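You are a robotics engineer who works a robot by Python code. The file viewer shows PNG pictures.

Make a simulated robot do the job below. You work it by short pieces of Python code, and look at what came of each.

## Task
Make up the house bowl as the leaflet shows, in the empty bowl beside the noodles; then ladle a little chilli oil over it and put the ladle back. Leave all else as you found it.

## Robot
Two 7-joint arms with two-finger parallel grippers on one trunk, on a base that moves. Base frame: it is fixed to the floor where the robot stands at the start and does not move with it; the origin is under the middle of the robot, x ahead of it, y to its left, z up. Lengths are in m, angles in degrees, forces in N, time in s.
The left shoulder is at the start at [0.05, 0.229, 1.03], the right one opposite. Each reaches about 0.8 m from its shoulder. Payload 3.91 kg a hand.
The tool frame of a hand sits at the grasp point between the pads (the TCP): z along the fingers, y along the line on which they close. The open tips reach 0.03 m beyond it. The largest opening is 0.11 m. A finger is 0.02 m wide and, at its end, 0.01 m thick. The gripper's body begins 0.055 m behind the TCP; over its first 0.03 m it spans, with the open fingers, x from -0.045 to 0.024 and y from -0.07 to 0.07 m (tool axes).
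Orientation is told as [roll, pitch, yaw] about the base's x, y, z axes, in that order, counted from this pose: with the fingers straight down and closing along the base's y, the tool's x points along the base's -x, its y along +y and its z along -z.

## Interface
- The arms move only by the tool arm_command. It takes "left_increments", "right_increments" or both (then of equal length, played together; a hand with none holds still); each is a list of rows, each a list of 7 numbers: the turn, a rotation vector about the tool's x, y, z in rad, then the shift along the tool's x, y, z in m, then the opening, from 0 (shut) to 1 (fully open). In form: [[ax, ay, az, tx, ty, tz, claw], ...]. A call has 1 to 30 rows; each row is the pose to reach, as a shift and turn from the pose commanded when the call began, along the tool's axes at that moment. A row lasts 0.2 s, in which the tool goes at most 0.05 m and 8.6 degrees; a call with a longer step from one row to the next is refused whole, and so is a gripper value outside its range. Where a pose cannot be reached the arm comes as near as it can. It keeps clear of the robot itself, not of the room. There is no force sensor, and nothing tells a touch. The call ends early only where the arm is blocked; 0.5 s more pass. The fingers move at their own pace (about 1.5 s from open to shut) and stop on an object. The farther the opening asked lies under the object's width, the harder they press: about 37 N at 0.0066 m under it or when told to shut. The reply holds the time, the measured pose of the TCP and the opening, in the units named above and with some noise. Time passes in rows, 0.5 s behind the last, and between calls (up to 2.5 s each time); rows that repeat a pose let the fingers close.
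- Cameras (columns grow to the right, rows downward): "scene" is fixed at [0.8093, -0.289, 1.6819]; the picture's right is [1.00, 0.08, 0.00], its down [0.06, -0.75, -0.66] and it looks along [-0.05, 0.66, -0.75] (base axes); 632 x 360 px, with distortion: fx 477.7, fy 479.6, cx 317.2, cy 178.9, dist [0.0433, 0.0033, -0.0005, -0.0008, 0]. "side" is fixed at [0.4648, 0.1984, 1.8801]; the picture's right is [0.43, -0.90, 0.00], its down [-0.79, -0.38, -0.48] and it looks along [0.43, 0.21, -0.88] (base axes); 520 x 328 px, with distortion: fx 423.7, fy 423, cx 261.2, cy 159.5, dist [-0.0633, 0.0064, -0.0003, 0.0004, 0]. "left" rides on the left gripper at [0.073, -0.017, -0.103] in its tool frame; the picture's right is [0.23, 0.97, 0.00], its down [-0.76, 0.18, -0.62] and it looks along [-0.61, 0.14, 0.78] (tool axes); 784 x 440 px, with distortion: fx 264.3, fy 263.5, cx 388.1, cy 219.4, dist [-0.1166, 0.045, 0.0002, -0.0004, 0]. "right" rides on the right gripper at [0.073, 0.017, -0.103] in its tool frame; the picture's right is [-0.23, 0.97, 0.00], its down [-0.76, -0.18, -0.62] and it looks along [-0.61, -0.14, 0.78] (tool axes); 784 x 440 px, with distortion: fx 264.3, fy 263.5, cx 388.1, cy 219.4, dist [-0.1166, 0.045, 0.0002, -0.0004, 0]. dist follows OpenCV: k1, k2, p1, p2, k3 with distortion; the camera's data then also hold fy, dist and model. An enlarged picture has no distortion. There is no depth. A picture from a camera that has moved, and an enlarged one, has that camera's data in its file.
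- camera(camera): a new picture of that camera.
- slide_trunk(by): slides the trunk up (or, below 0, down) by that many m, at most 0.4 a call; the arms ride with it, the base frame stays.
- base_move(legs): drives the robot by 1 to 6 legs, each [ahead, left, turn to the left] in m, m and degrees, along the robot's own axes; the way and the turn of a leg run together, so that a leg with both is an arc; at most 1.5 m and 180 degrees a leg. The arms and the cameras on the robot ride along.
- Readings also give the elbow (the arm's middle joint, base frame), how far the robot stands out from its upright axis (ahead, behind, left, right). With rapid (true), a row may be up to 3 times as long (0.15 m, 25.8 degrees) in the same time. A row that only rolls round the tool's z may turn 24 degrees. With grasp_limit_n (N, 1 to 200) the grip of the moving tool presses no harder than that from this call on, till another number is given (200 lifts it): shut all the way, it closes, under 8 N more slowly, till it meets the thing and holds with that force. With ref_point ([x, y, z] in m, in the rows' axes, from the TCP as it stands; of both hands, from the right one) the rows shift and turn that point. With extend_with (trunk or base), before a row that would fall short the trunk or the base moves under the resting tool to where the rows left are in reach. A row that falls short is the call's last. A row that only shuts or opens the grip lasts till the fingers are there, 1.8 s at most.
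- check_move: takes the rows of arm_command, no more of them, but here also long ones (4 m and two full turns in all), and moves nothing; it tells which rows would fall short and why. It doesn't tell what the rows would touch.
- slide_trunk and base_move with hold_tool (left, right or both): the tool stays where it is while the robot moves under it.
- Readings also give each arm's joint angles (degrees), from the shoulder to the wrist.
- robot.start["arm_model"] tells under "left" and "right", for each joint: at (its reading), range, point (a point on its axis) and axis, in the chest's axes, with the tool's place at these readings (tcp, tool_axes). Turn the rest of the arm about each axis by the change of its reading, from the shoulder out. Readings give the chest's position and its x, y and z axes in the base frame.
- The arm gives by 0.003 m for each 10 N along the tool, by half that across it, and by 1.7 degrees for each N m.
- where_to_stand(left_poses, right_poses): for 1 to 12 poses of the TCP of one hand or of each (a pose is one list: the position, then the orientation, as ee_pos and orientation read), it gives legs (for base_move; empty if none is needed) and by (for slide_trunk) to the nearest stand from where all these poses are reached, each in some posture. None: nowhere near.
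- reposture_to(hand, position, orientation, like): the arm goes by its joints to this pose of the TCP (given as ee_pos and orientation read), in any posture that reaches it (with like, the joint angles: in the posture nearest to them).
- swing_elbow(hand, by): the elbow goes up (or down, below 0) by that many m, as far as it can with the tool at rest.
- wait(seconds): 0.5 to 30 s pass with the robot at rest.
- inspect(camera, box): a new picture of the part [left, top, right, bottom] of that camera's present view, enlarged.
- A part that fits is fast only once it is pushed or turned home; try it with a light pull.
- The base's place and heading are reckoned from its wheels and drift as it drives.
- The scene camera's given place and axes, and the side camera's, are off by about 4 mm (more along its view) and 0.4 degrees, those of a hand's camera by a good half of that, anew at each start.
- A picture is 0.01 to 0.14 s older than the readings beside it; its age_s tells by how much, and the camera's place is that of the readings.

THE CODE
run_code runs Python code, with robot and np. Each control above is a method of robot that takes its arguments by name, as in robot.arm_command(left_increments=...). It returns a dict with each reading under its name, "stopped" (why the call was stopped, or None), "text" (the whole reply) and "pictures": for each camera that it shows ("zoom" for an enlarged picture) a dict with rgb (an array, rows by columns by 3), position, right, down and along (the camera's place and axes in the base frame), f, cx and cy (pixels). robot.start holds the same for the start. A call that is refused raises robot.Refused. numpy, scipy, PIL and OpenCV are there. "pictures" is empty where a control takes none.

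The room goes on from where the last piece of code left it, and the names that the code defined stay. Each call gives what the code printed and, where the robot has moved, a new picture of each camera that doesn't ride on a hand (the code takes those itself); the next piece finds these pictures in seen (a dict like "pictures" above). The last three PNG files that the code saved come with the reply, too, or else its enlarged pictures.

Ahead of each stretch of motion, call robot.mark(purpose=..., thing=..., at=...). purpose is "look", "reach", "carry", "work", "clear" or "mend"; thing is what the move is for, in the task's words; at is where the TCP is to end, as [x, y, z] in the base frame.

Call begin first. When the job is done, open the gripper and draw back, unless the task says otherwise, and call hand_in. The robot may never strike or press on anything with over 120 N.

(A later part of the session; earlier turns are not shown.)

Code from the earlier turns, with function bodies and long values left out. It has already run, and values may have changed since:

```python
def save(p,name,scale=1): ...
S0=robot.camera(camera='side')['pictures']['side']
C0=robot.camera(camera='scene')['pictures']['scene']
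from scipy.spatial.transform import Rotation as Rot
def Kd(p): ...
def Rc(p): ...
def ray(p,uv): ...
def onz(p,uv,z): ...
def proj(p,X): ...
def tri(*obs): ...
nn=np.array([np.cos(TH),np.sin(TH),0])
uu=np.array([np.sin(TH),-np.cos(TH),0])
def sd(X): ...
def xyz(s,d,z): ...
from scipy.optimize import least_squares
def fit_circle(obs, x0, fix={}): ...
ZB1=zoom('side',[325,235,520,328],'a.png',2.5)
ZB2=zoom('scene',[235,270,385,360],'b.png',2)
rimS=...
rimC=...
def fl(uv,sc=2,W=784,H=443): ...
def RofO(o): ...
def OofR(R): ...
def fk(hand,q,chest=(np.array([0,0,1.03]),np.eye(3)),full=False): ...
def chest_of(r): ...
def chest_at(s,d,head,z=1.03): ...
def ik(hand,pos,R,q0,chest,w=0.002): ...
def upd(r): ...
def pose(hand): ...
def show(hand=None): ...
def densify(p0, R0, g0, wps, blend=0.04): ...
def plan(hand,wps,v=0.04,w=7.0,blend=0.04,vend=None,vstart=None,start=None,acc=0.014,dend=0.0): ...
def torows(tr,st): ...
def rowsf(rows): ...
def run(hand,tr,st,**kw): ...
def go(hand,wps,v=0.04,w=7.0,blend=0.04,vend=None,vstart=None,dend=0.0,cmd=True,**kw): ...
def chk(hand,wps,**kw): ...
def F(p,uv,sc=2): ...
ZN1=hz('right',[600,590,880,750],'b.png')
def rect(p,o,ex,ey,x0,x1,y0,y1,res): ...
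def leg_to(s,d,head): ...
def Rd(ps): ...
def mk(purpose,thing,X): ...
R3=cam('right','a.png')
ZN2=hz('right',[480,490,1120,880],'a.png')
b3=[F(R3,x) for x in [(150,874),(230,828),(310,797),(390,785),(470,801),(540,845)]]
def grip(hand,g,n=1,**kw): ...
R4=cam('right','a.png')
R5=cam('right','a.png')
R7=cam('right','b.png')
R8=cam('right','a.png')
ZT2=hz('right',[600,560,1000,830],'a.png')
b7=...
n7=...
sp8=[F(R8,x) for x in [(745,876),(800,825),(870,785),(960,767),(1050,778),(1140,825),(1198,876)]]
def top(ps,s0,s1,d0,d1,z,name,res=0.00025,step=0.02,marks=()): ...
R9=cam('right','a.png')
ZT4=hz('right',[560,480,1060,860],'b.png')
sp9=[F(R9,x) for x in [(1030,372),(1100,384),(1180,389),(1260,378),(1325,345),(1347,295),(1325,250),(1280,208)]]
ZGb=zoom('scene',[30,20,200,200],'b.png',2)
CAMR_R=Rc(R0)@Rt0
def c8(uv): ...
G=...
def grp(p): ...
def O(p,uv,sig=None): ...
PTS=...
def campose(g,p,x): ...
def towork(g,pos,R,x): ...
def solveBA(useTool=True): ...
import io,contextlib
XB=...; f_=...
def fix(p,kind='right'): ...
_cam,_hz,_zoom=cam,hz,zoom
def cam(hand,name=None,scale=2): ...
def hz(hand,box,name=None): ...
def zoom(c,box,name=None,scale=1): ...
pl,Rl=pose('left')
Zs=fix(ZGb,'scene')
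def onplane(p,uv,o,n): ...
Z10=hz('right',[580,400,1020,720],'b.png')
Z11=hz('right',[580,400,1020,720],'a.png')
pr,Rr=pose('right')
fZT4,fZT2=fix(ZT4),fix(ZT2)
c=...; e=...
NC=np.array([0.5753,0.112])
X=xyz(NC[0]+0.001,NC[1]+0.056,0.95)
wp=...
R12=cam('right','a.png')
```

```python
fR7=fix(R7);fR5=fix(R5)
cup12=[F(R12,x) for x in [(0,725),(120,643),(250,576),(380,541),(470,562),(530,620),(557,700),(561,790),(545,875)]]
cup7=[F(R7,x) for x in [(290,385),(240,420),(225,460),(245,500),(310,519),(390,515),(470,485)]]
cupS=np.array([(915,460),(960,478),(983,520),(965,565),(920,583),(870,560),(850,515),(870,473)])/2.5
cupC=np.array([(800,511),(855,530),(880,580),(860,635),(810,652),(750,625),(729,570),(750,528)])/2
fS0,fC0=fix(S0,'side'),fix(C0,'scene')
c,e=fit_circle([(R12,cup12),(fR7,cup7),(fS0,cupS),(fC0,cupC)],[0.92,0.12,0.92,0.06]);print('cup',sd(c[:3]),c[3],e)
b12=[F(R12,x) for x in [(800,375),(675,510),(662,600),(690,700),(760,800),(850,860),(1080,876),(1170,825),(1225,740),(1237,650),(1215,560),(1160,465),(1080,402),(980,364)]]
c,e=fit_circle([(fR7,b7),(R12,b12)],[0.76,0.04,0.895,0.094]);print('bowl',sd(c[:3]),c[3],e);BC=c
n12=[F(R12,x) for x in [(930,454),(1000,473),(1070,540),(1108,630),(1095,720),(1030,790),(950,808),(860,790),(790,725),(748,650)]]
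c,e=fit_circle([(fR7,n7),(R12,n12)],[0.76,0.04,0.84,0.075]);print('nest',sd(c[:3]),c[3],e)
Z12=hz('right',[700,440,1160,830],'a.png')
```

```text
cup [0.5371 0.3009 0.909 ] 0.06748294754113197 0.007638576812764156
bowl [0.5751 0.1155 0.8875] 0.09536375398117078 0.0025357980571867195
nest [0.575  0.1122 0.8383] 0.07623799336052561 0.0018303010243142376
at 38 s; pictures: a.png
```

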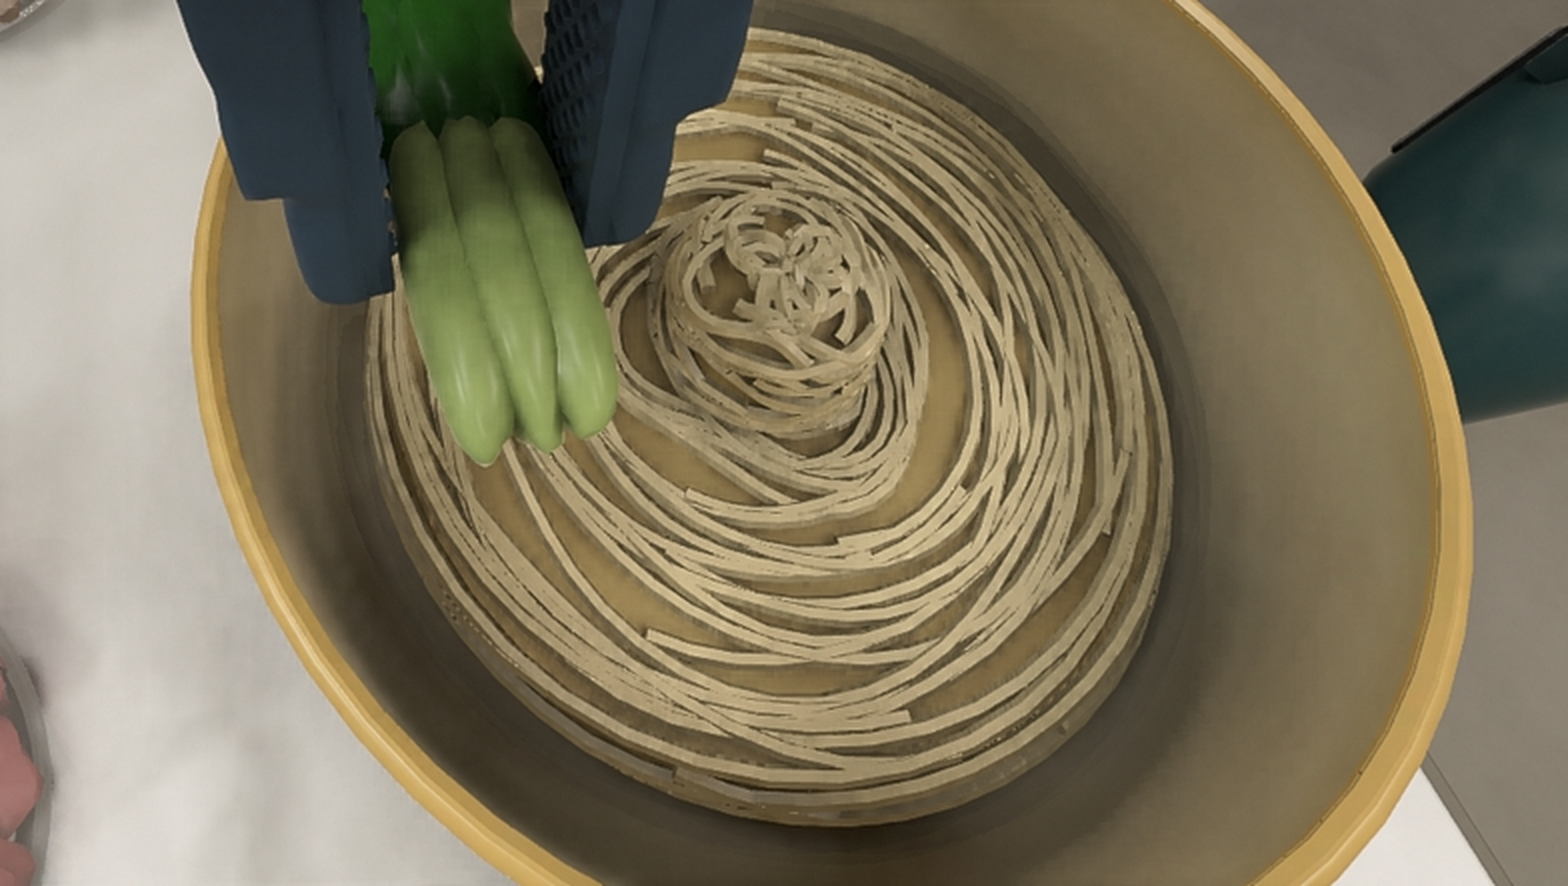

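```python
fZN2=fix(ZN2);fR4=fix(R4)
G['R1']=G['R1']
def fixpre(p):
    q=dict(p);pos,R=towork('R1',*campose('R1',p,XB),XB);q['position']=pos;q['right'],q['down'],q['along']=R;return q
fZN1=fixpre(ZN1)
N3=[tri((fZN2,F(ZN2,a)),(fZN1,F(ZN1,b)))[0] for a,b in [((762,582),(745,555)),((815,732),(730,660)),((547,632),(572,538)),((775,298),(835,305)),((490,407),(600,378))]]
print([sd(x) for x in N3])
uvs=[F(Z12,x) for x in [(962,488),(1108,533),(908,717),(787,262),(648,636)]]
s=least_squares(lambda t:(proj(Z12,np.array(N3)+t)-np.array(uvs)).ravel(),np.array([-0.06,0.19,0]));print(s.x@uu,s.x@nn,s.x[2],s.fun.round(1))
print([sd(x+s.x) for x in N3])
```

```text
[array([0.7374, 0.0813, 0.8442]), array([0.7254, 0.0614, 0.8436]), array([0.709 , 0.1075, 0.8428]), array([0.7726, 0.1043, 0.871 ]), array([0.7289, 0.1418, 0.8448])]
-0.19951430694682123 0.009248001035105109 0.002947598171072843 [-1.7  0.2  0.2 -0.   3.9 -1.6 -3.   0.1  0.2  1.5]
[array([0.5379, 0.0906, 0.8471]), array([0.5259, 0.0706, 0.8465]), array([0.5095, 0.1167, 0.8457]), array([0.5731, 0.1135, 0.8739]), array([0.5294, 0.151 , 0.8477])]
at 38 s; pictures: none, as the robot has not moved
```

```python
NC=np.array([0.5745,0.1127])
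X=xyz(NC[0]+0.0005,NC[1]+0.0575,0.877);mk('carry','greens',X)
go('right',[(X,Rd(-90),0)],v=0.025,vend=0.003,dend=0.004);show('right')
Z13=hz('right',[560,400,1060,760],'b.png')
mk('clear','greens',X+[0,0,0.08])
grip('right',0.27);show('right')
Z14=hz('right',[560,400,1060,760],'c.png')
go('right',[(xyz(NC[0],NC[1]+0.056,0.965),Rd(-90),0.27)],v=0.035,vstart=0.004,vend=0.03)
Z15=hz('right',[640,400,1200,860],'a.png')
```

```text
right sd [0.5734 0.1688 0.8751] xyz [0.8208, 0.0619, 0.8751] o [-0.2, 0.2, -72.4] open 0.022 q [77.0, -9.4, -91.7, 52.3, -100.2, 82.6, -18.6] elbow [0.8508 0.0573 1.105 ]
t 39.2 base [ 0.7441 -0.3056] 26.5 chest z 1.1765
right sd [0.5734 0.1689 0.8751] xyz [0.8209, 0.0619, 0.8751] o [-0.2, 0.2, -72.4] open 0.0299 q [77.0, -9.4, -91.7, 52.3, -100.2, 82.5, -18.6] elbow [0.8508 0.0573 1.105 ]
t 39.8 base [ 0.7441 -0.3056] 26.5 chest z 1.1765
at 41 s; pictures: scene, side, b.png, c.png, a.png
```

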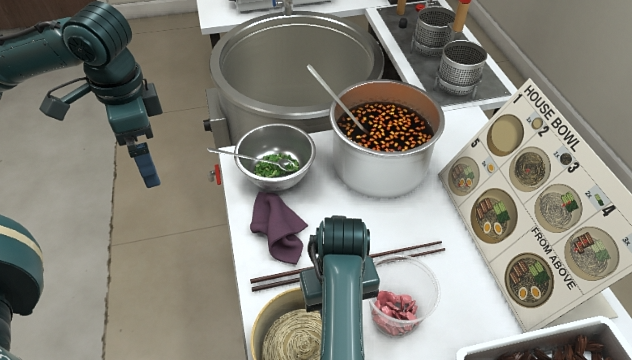

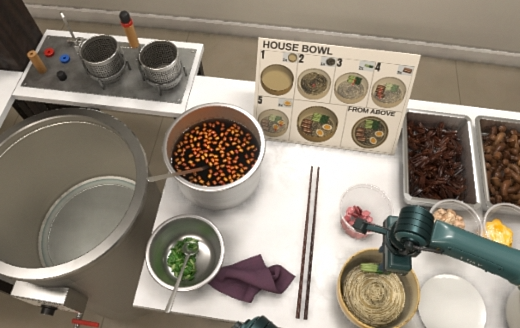

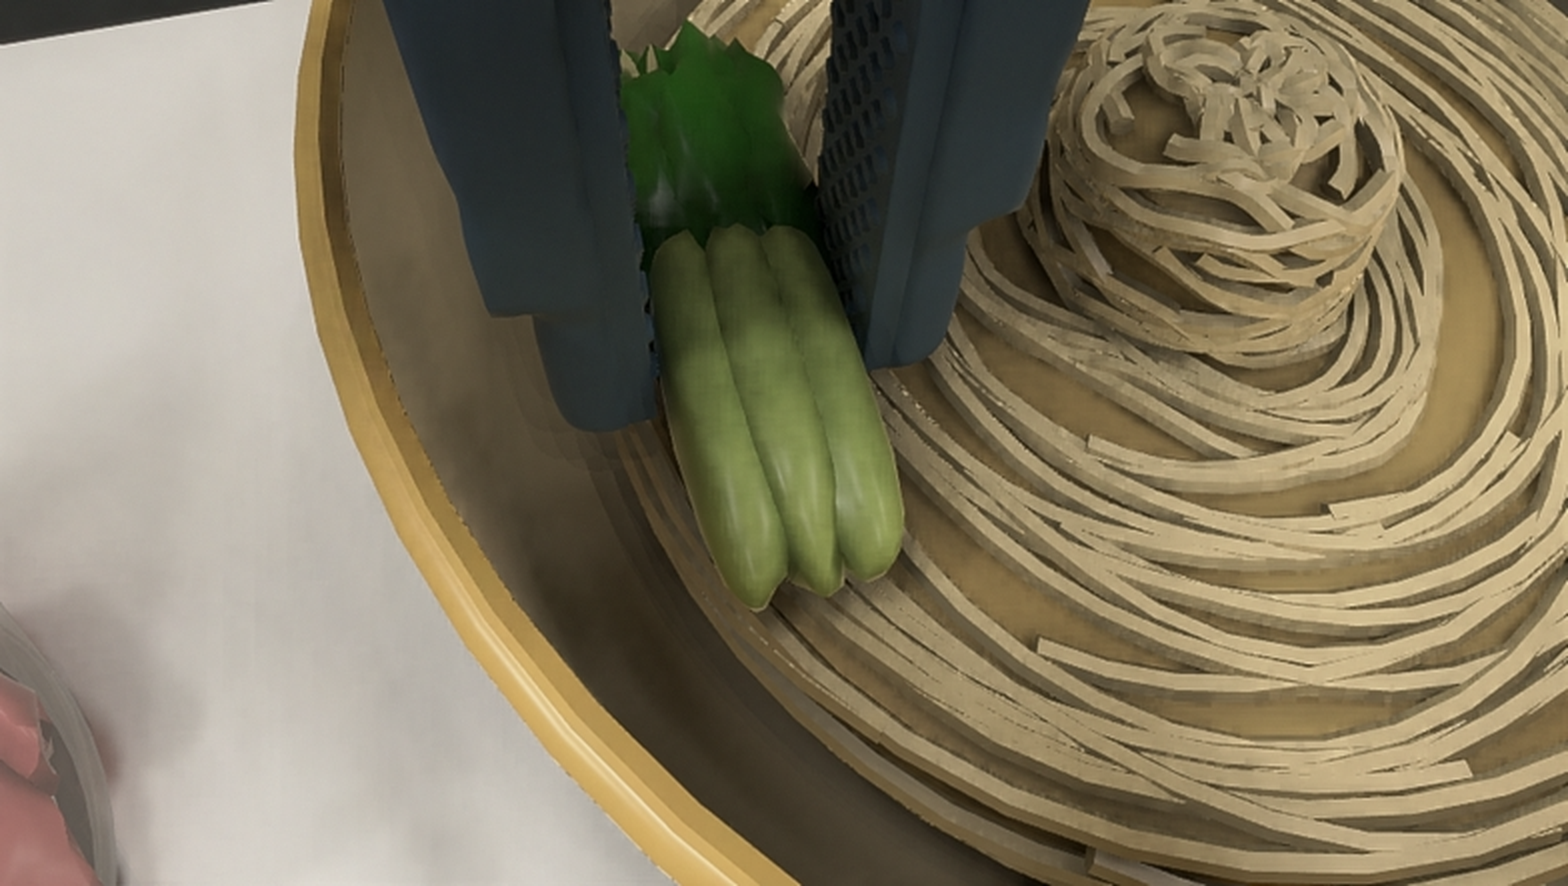

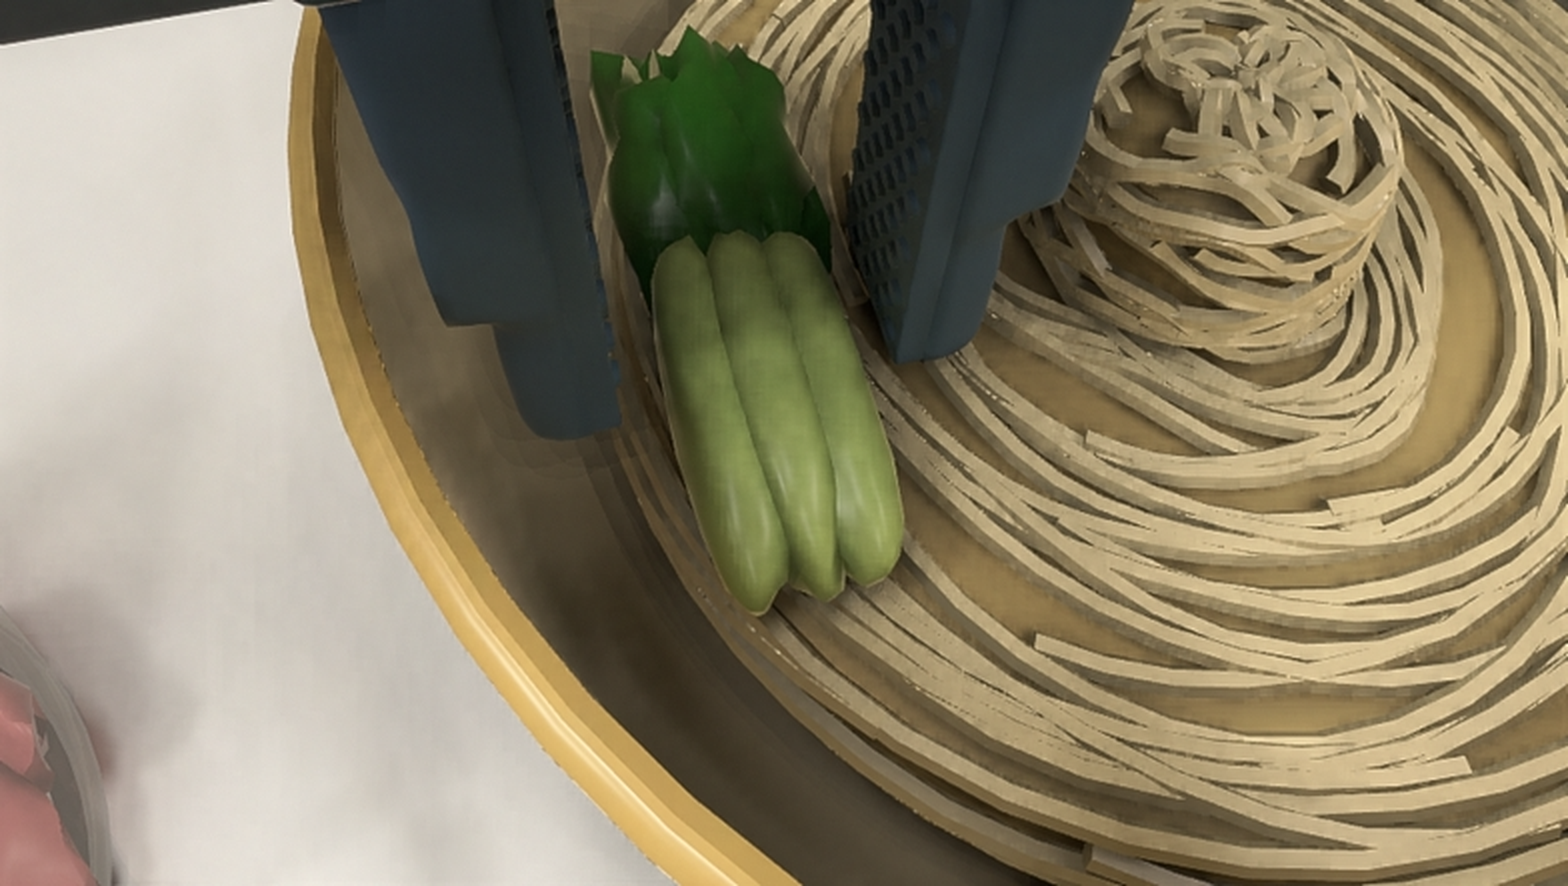

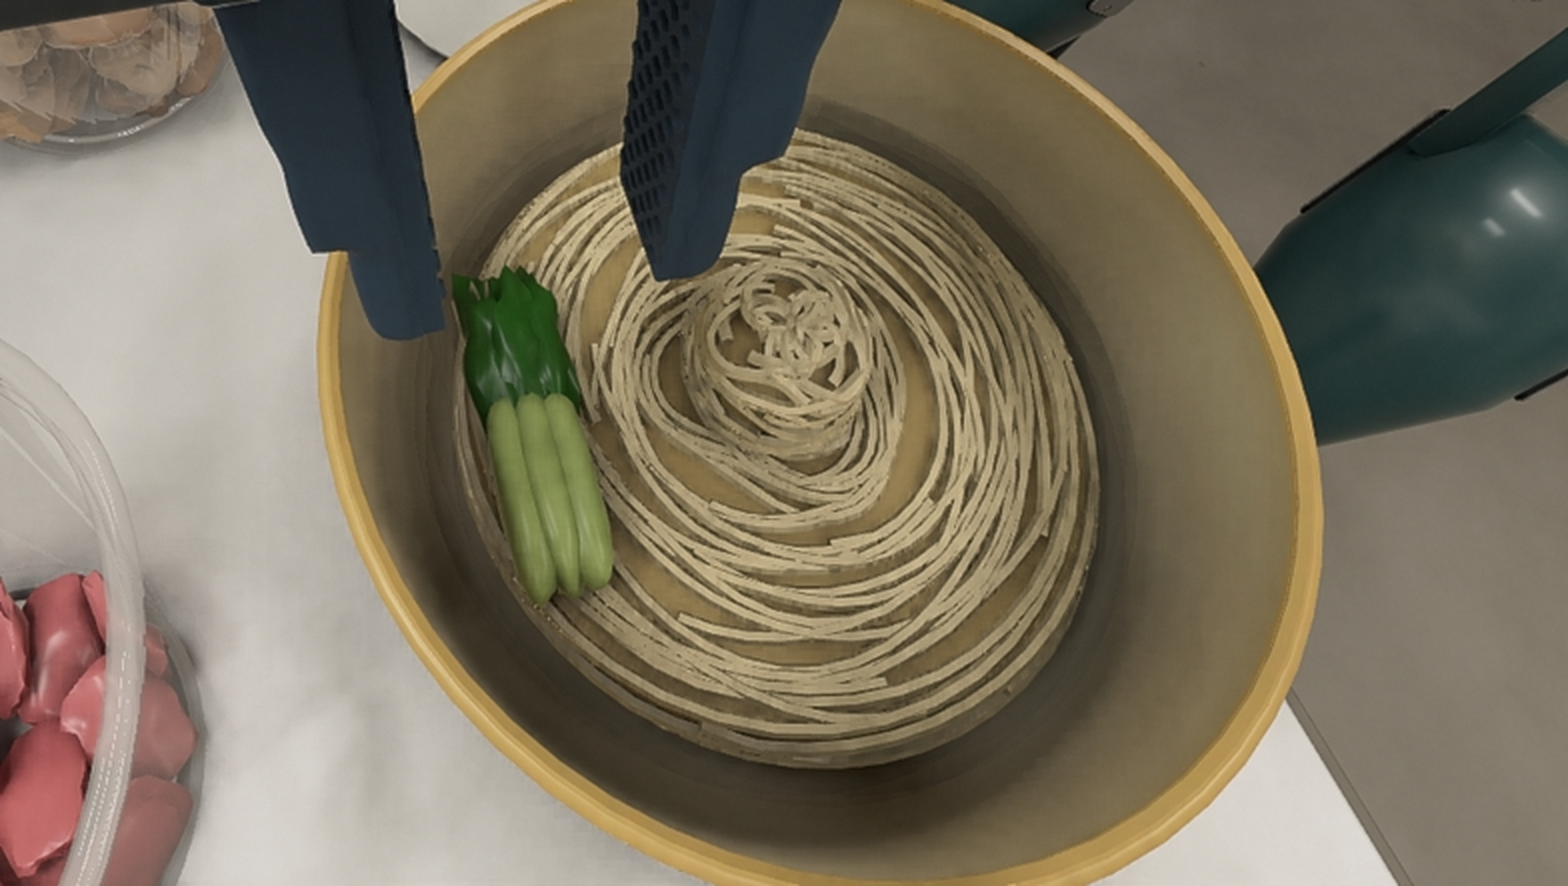

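```python
X=xyz(1.295,0.142,0.95);mk('reach','greens',X)
wp=[(xyz(0.62,0.165,1.03),Rd(-97),0.3),(xyz(0.95,0.15,1.05),Rd(-185),0.36),(xyz(1.25,0.143,1.02),Rd(-272),0.38),(X,Rd(-283),0.38)]
chk('right',wp,v=0.045,w=8)
go('right',wp,v=0.045,w=8.3,blend=0.06,vstart=0.02);show('right')
R16=cam('right','a.png');Z16=hz('right',[520,480,1120,870],'b.png')
top([R16,Z16],1.12,1.44,0.0,0.24,0.809,'c.png')
```

```text
28 right hand would fall short: row 25, 26, 27, 28 (row 25: joint 7 at its end (1 is at the shoulder); short by 0.008 m and 86.0 degrees; another posture of the arm reaches the last pose; with extend_with the robot looks for a place from which the rows are in reach)
right sd [1.296  0.141  0.9495] xyz [1.0116, -0.6356, 0.9495] o [0.3, -0.1, 94.3] open 0.0416 q [72.8, 90.1, -79.6, 79.5, -88.6, 83.7, 101.5] elbow [ 1.2697 -0.1537  1.1746]
t 47.0 base [ 0.7441 -0.3056] 26.5 chest z 1.1765
at 47 s; pictures: scene, side, a.png, b.png, c.png
```

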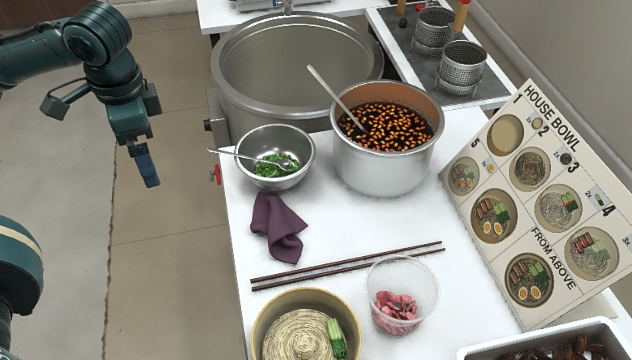

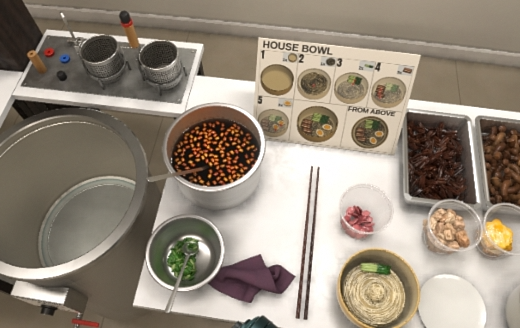

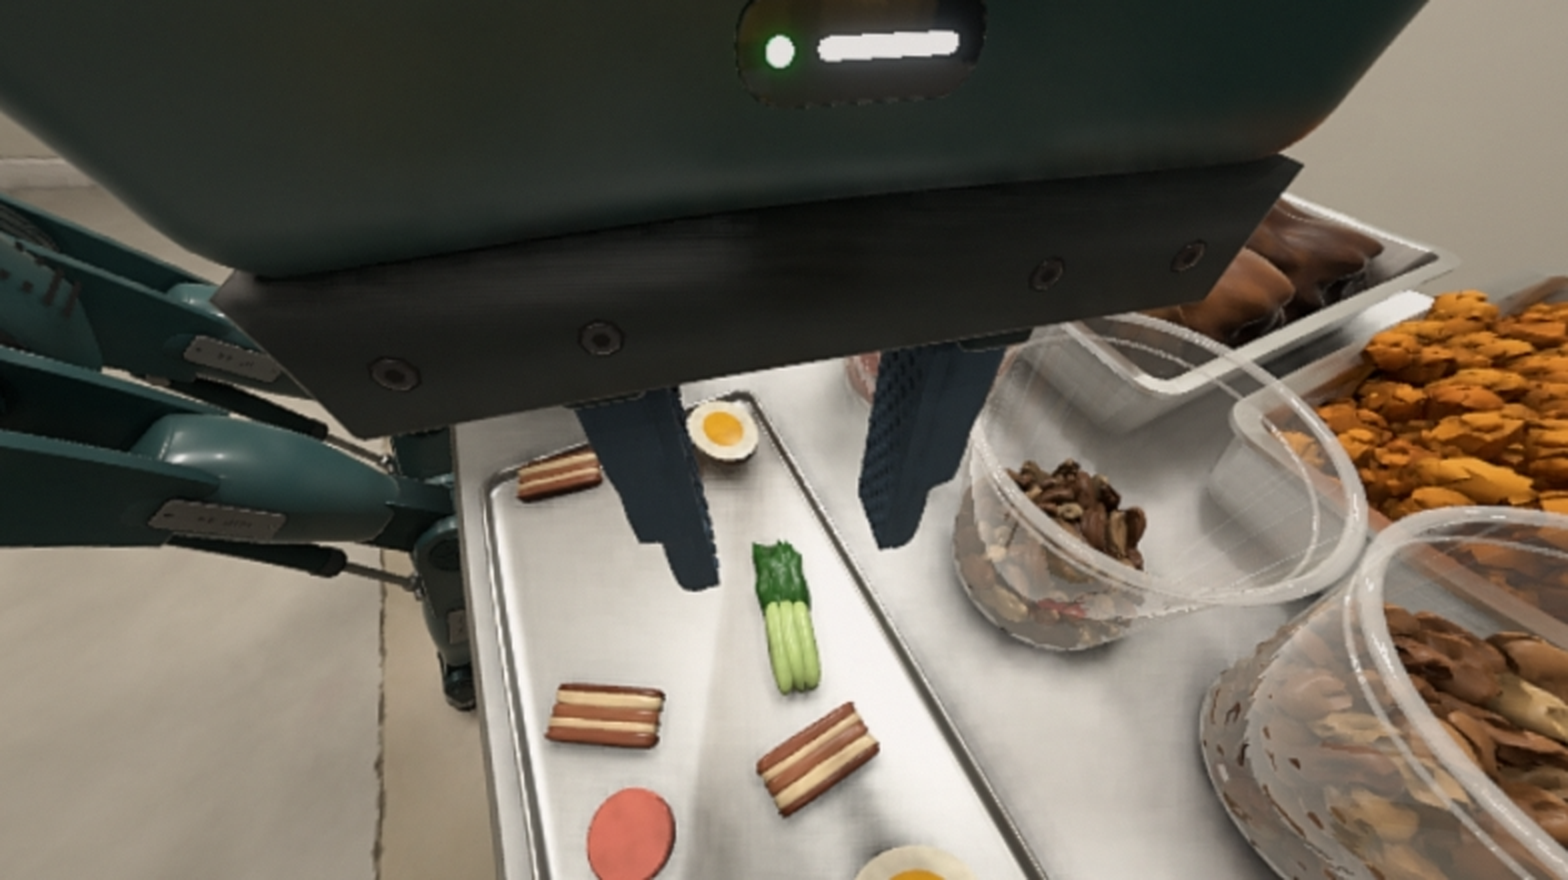

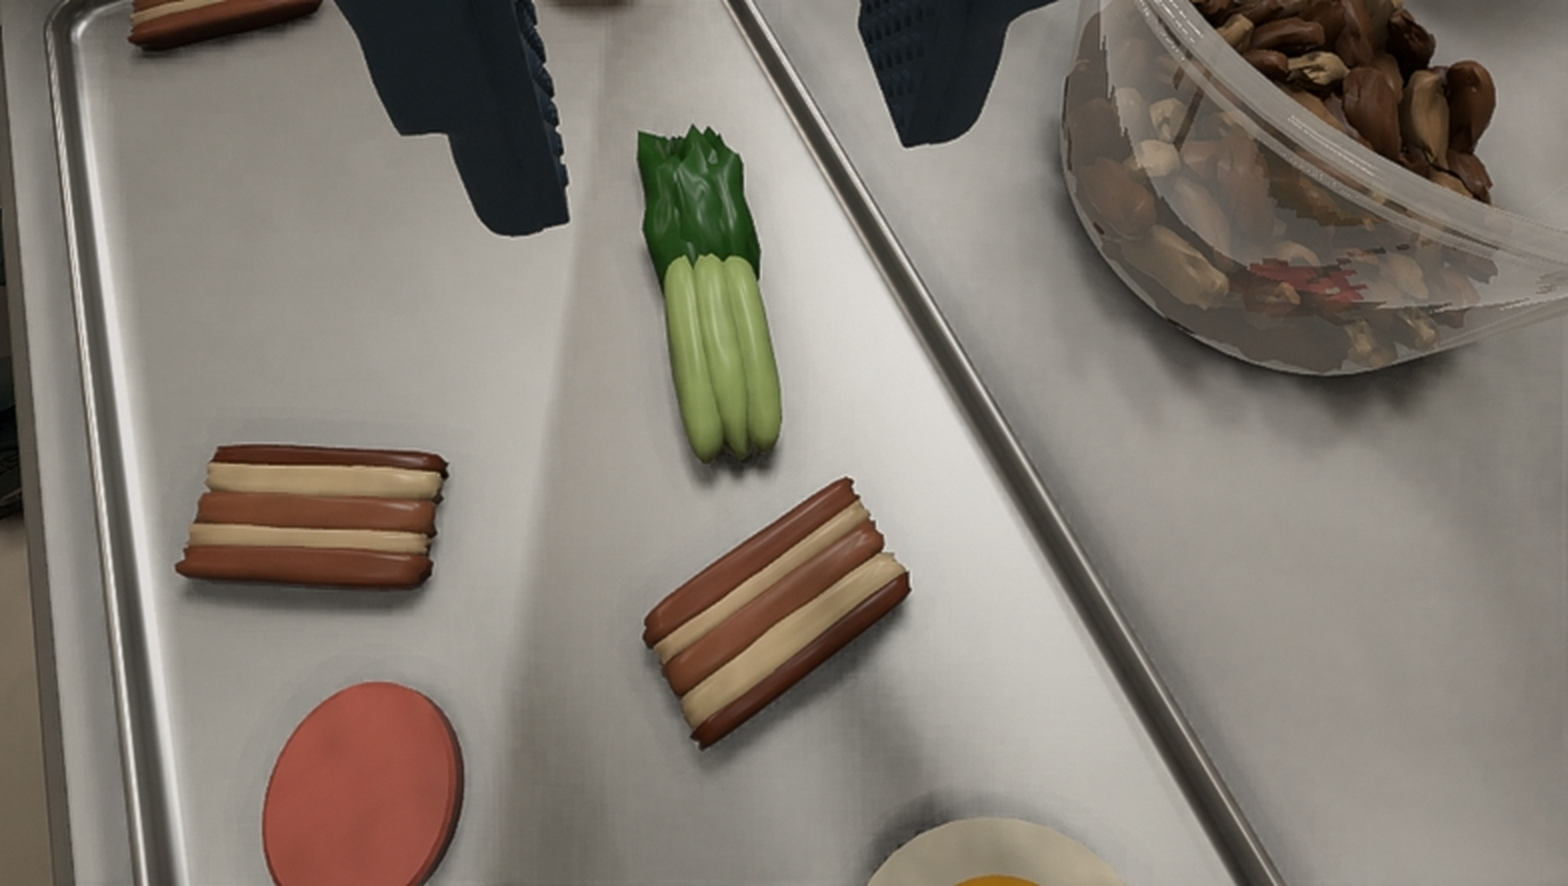

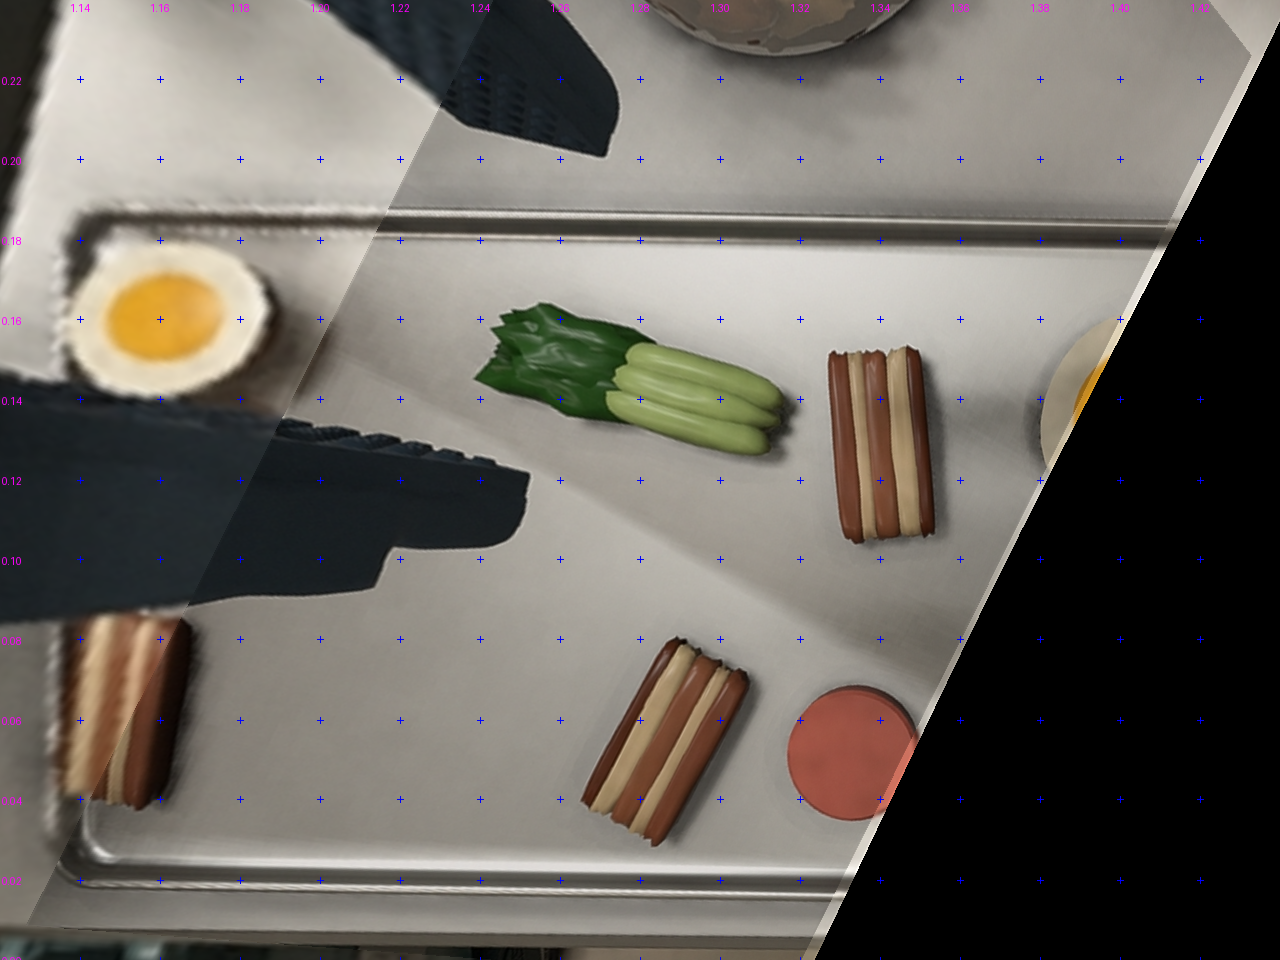

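```python
def torows(tr,st):
    p0,R0=st;out=[];prev=np.zeros(3)
    for p,R,g in tr:
        rv=Rot.from_matrix(R0.T@R).as_rotvec();a=np.linalg.norm(rv)
        if a>1e-6:
            alt=rv*(a-2*np.pi)/a
            if np.linalg.norm(alt-prev)<np.linalg.norm(rv-prev): rv=alt
        prev=rv;out.append([*rv,*(R0.T@(p-p0)),float(np.clip(g,0,1))])
    return out
X=xyz(1.302,0.1398,0.836);mk('reach','greens',X)
go('right',[(xyz(1.302,0.1398,0.89),Rd(-283.5),0.36),(X,Rd(-283.5),0.33)],v=0.03,vend=0.003,dend=0.004);show('right')
grip('right',0.0,grasp_limit_n=8);show('right')
Z17=hz('right',[540,340,1060,720],'a.png')
```

```text
right sd [1.3017 0.1399 0.8371] xyz [1.0123, -0.6414, 0.8371] o [0.0, -0.1, 93.8] open 0.0384 q [60.9, 84.3, -86.8, 72.0, -84.3, 64.6, 98.9] elbow [ 1.2626 -0.1311  1.1521]
t 48.9 base [ 0.7441 -0.3056] 26.5 chest z 1.1765
right sd [1.3016 0.14   0.8372] xyz [1.0123, -0.6413, 0.8372] o [0.0, -0.1, 93.8] open 0.0221 q [60.9, 84.3, -86.8, 72.0, -84.3, 64.6, 98.9] elbow [ 1.2626 -0.1311  1.1521]
t 50.5 base [ 0.7441 -0.3056] 26.5 chest z 1.1765
at 51 s; pictures: scene, side, a.png
```

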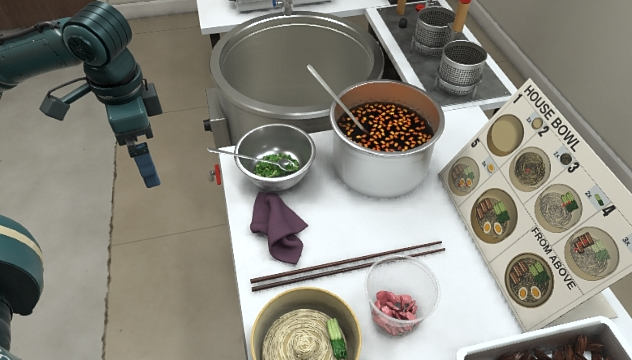

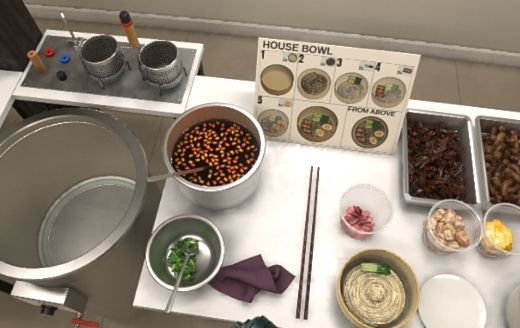

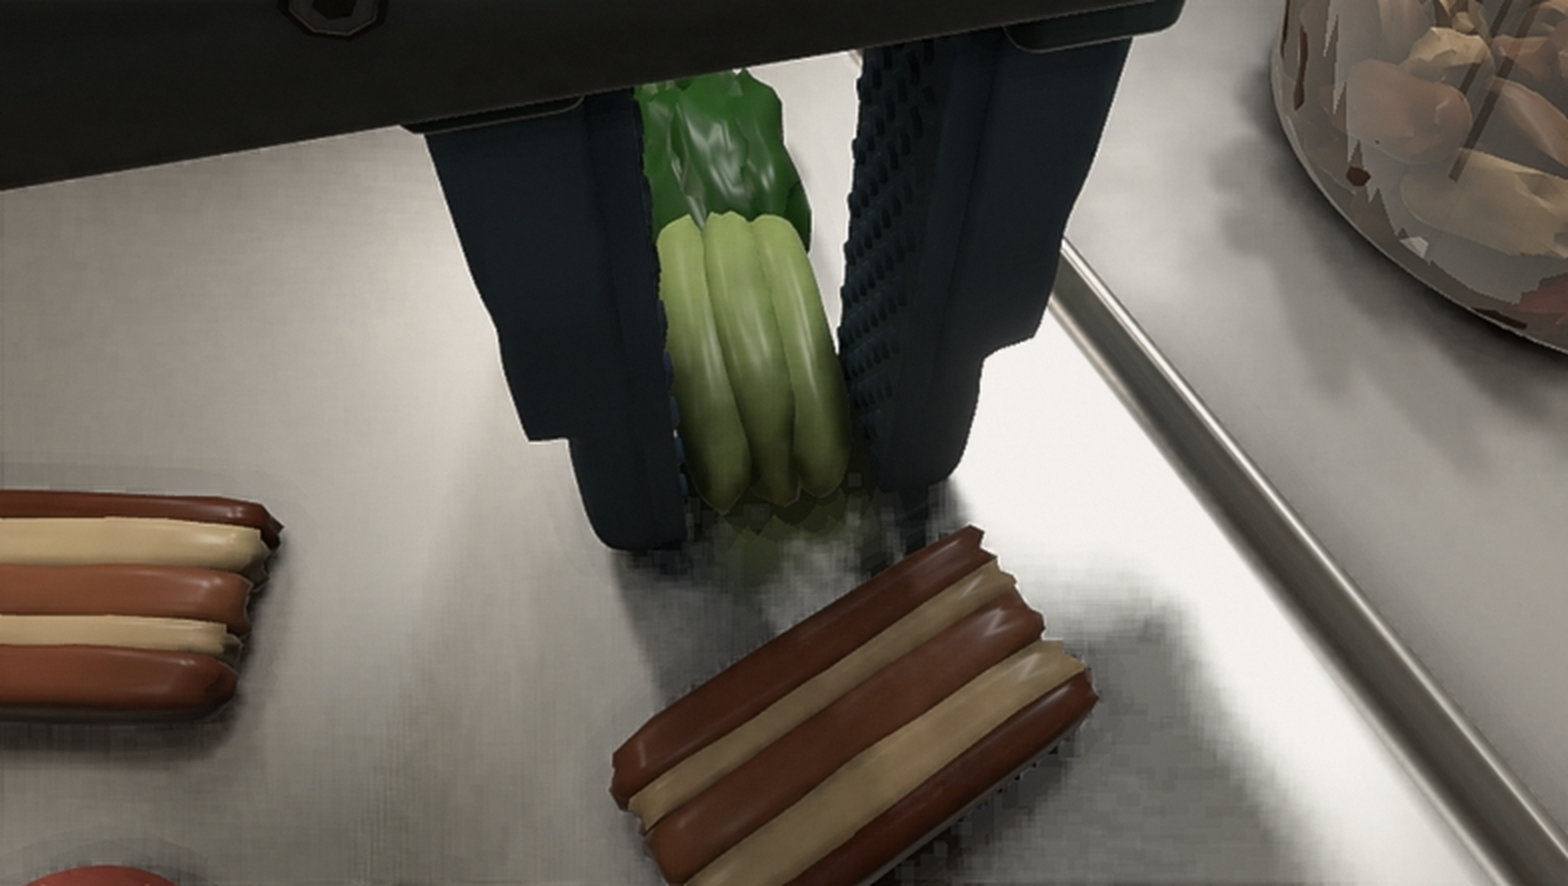

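```python
X=xyz(NC[0]-0.0235,NC[1]+0.0335,0.945);mk('carry','greens',xyz(NC[0]-0.0235,NC[1]+0.0335,0.887))
wp=[(xyz(1.302,0.1398,0.95),Rd(-283.5),0),(xyz(1.26,0.14,1.03),Rd(-268),0),(xyz(0.95,0.14,1.05),Rd(-185),0),(xyz(0.61,0.146,1.02),Rd(-100),0),(X,Rd(-90),0)]
go('right',wp,v=0.045,w=8.3,blend=0.06);show('right')
Z18=hz('right',[600,360,1200,820],'a.png')
top([Z15],NC[0]-0.1,NC[0]+0.1,NC[1]-0.1,NC[1]+0.1,0.85,'b.png',res=0.0002,step=0.01)
top([Z18],NC[0]-0.1,NC[0]+0.1,NC[1]-0.1,NC[1]+0.1,0.85,'c.png',res=0.0002,step=0.01)
```

```text
right sd [0.5526 0.1466 0.9455] xyz [0.7934, 0.0751, 0.9455] o [-0.3, 0.2, -72.4] open 0.0221 q [83.2, -11.0, -86.9, 57.1, -97.7, 89.9, -13.2] elbow [0.84   0.0598 1.1363]
t 56.7 base [ 0.7441 -0.3056] 26.5 chest z 1.173
at 57 s; pictures: scene, side, a.png, b.png, c.png
```

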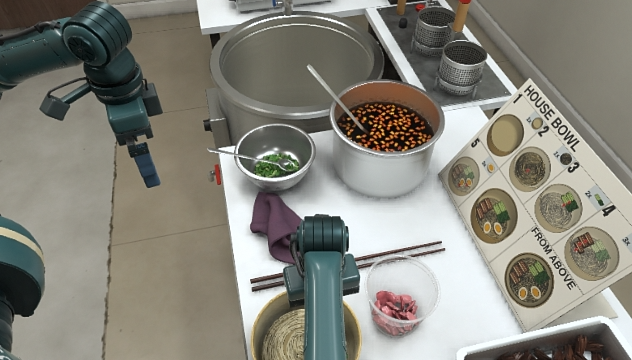

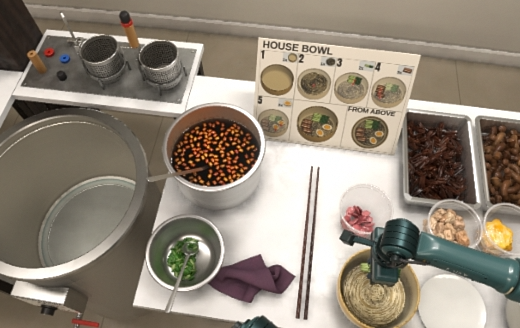

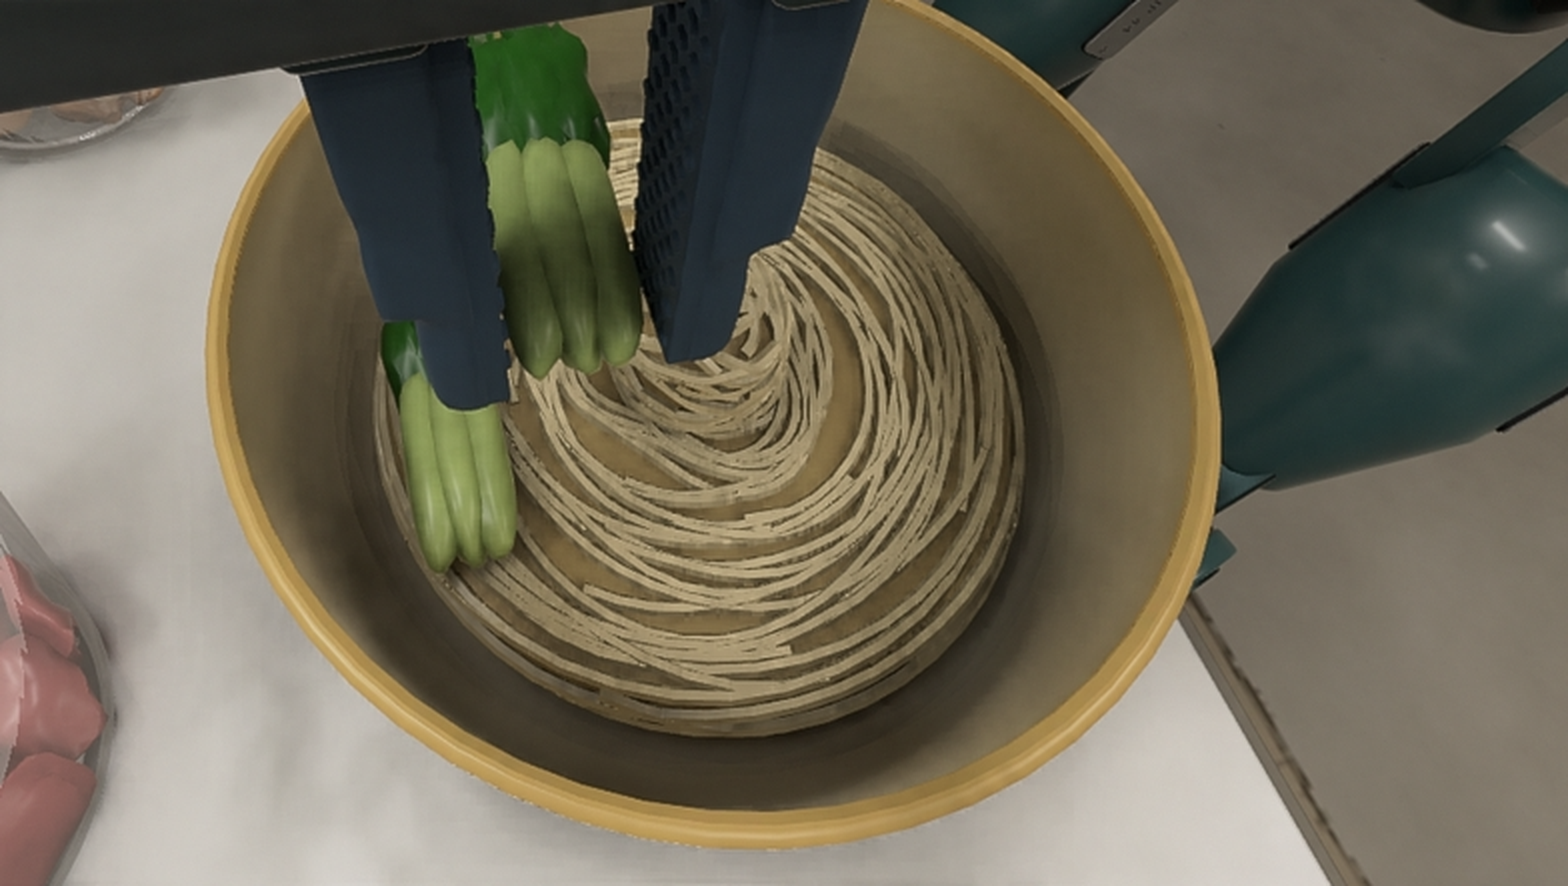

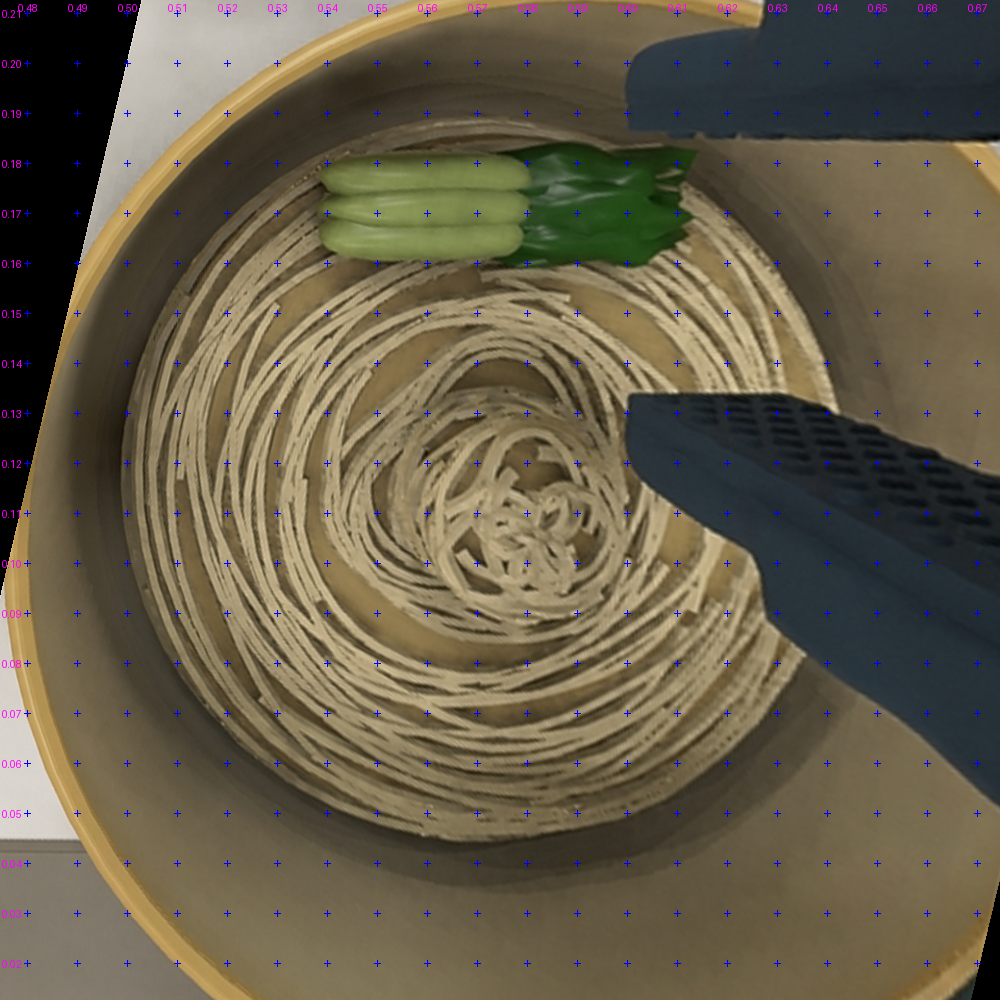

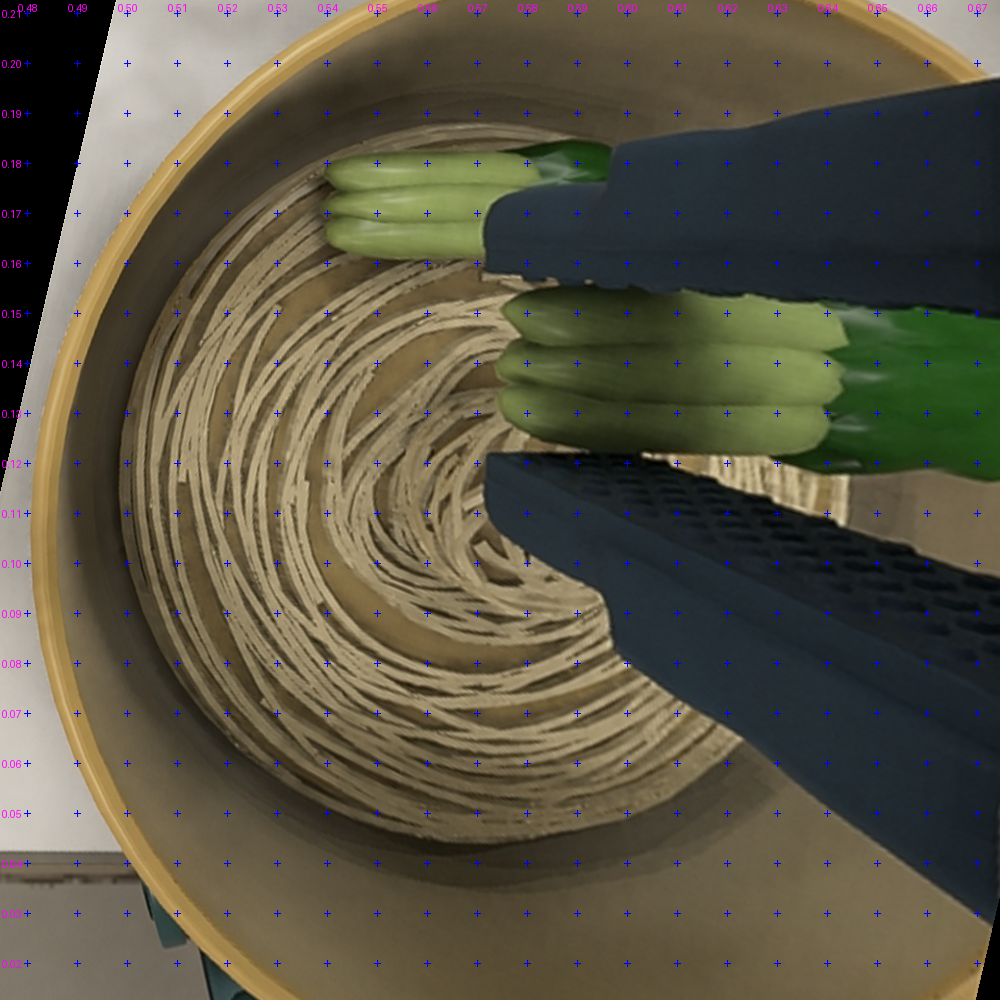

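```python
X=xyz(0.5475,0.1478,0.8875);mk('carry','greens',X)
go('right',[(xyz(0.5475,0.1478,0.92),Rd(-90),0),(X,Rd(-90),0)],v=0.022,vend=0.003,dend=0.004);show('right')
Z19=hz('right',[540,340,1060,720],'a.png')
```

```text
right sd [0.549  0.1485 0.8881] xyz [0.7941, 0.0791, 0.8881] o [-0.2, 0.3, -72.6] open 0.0221 q [77.8, -13.0, -90.5, 52.2, -100.5, 84.3, -15.2] elbow [0.8315 0.0488 1.1097]
t 57.9 base [ 0.7441 -0.3056] 26.5 chest z 1.173
at 58 s; pictures: scene, side, a.png
```

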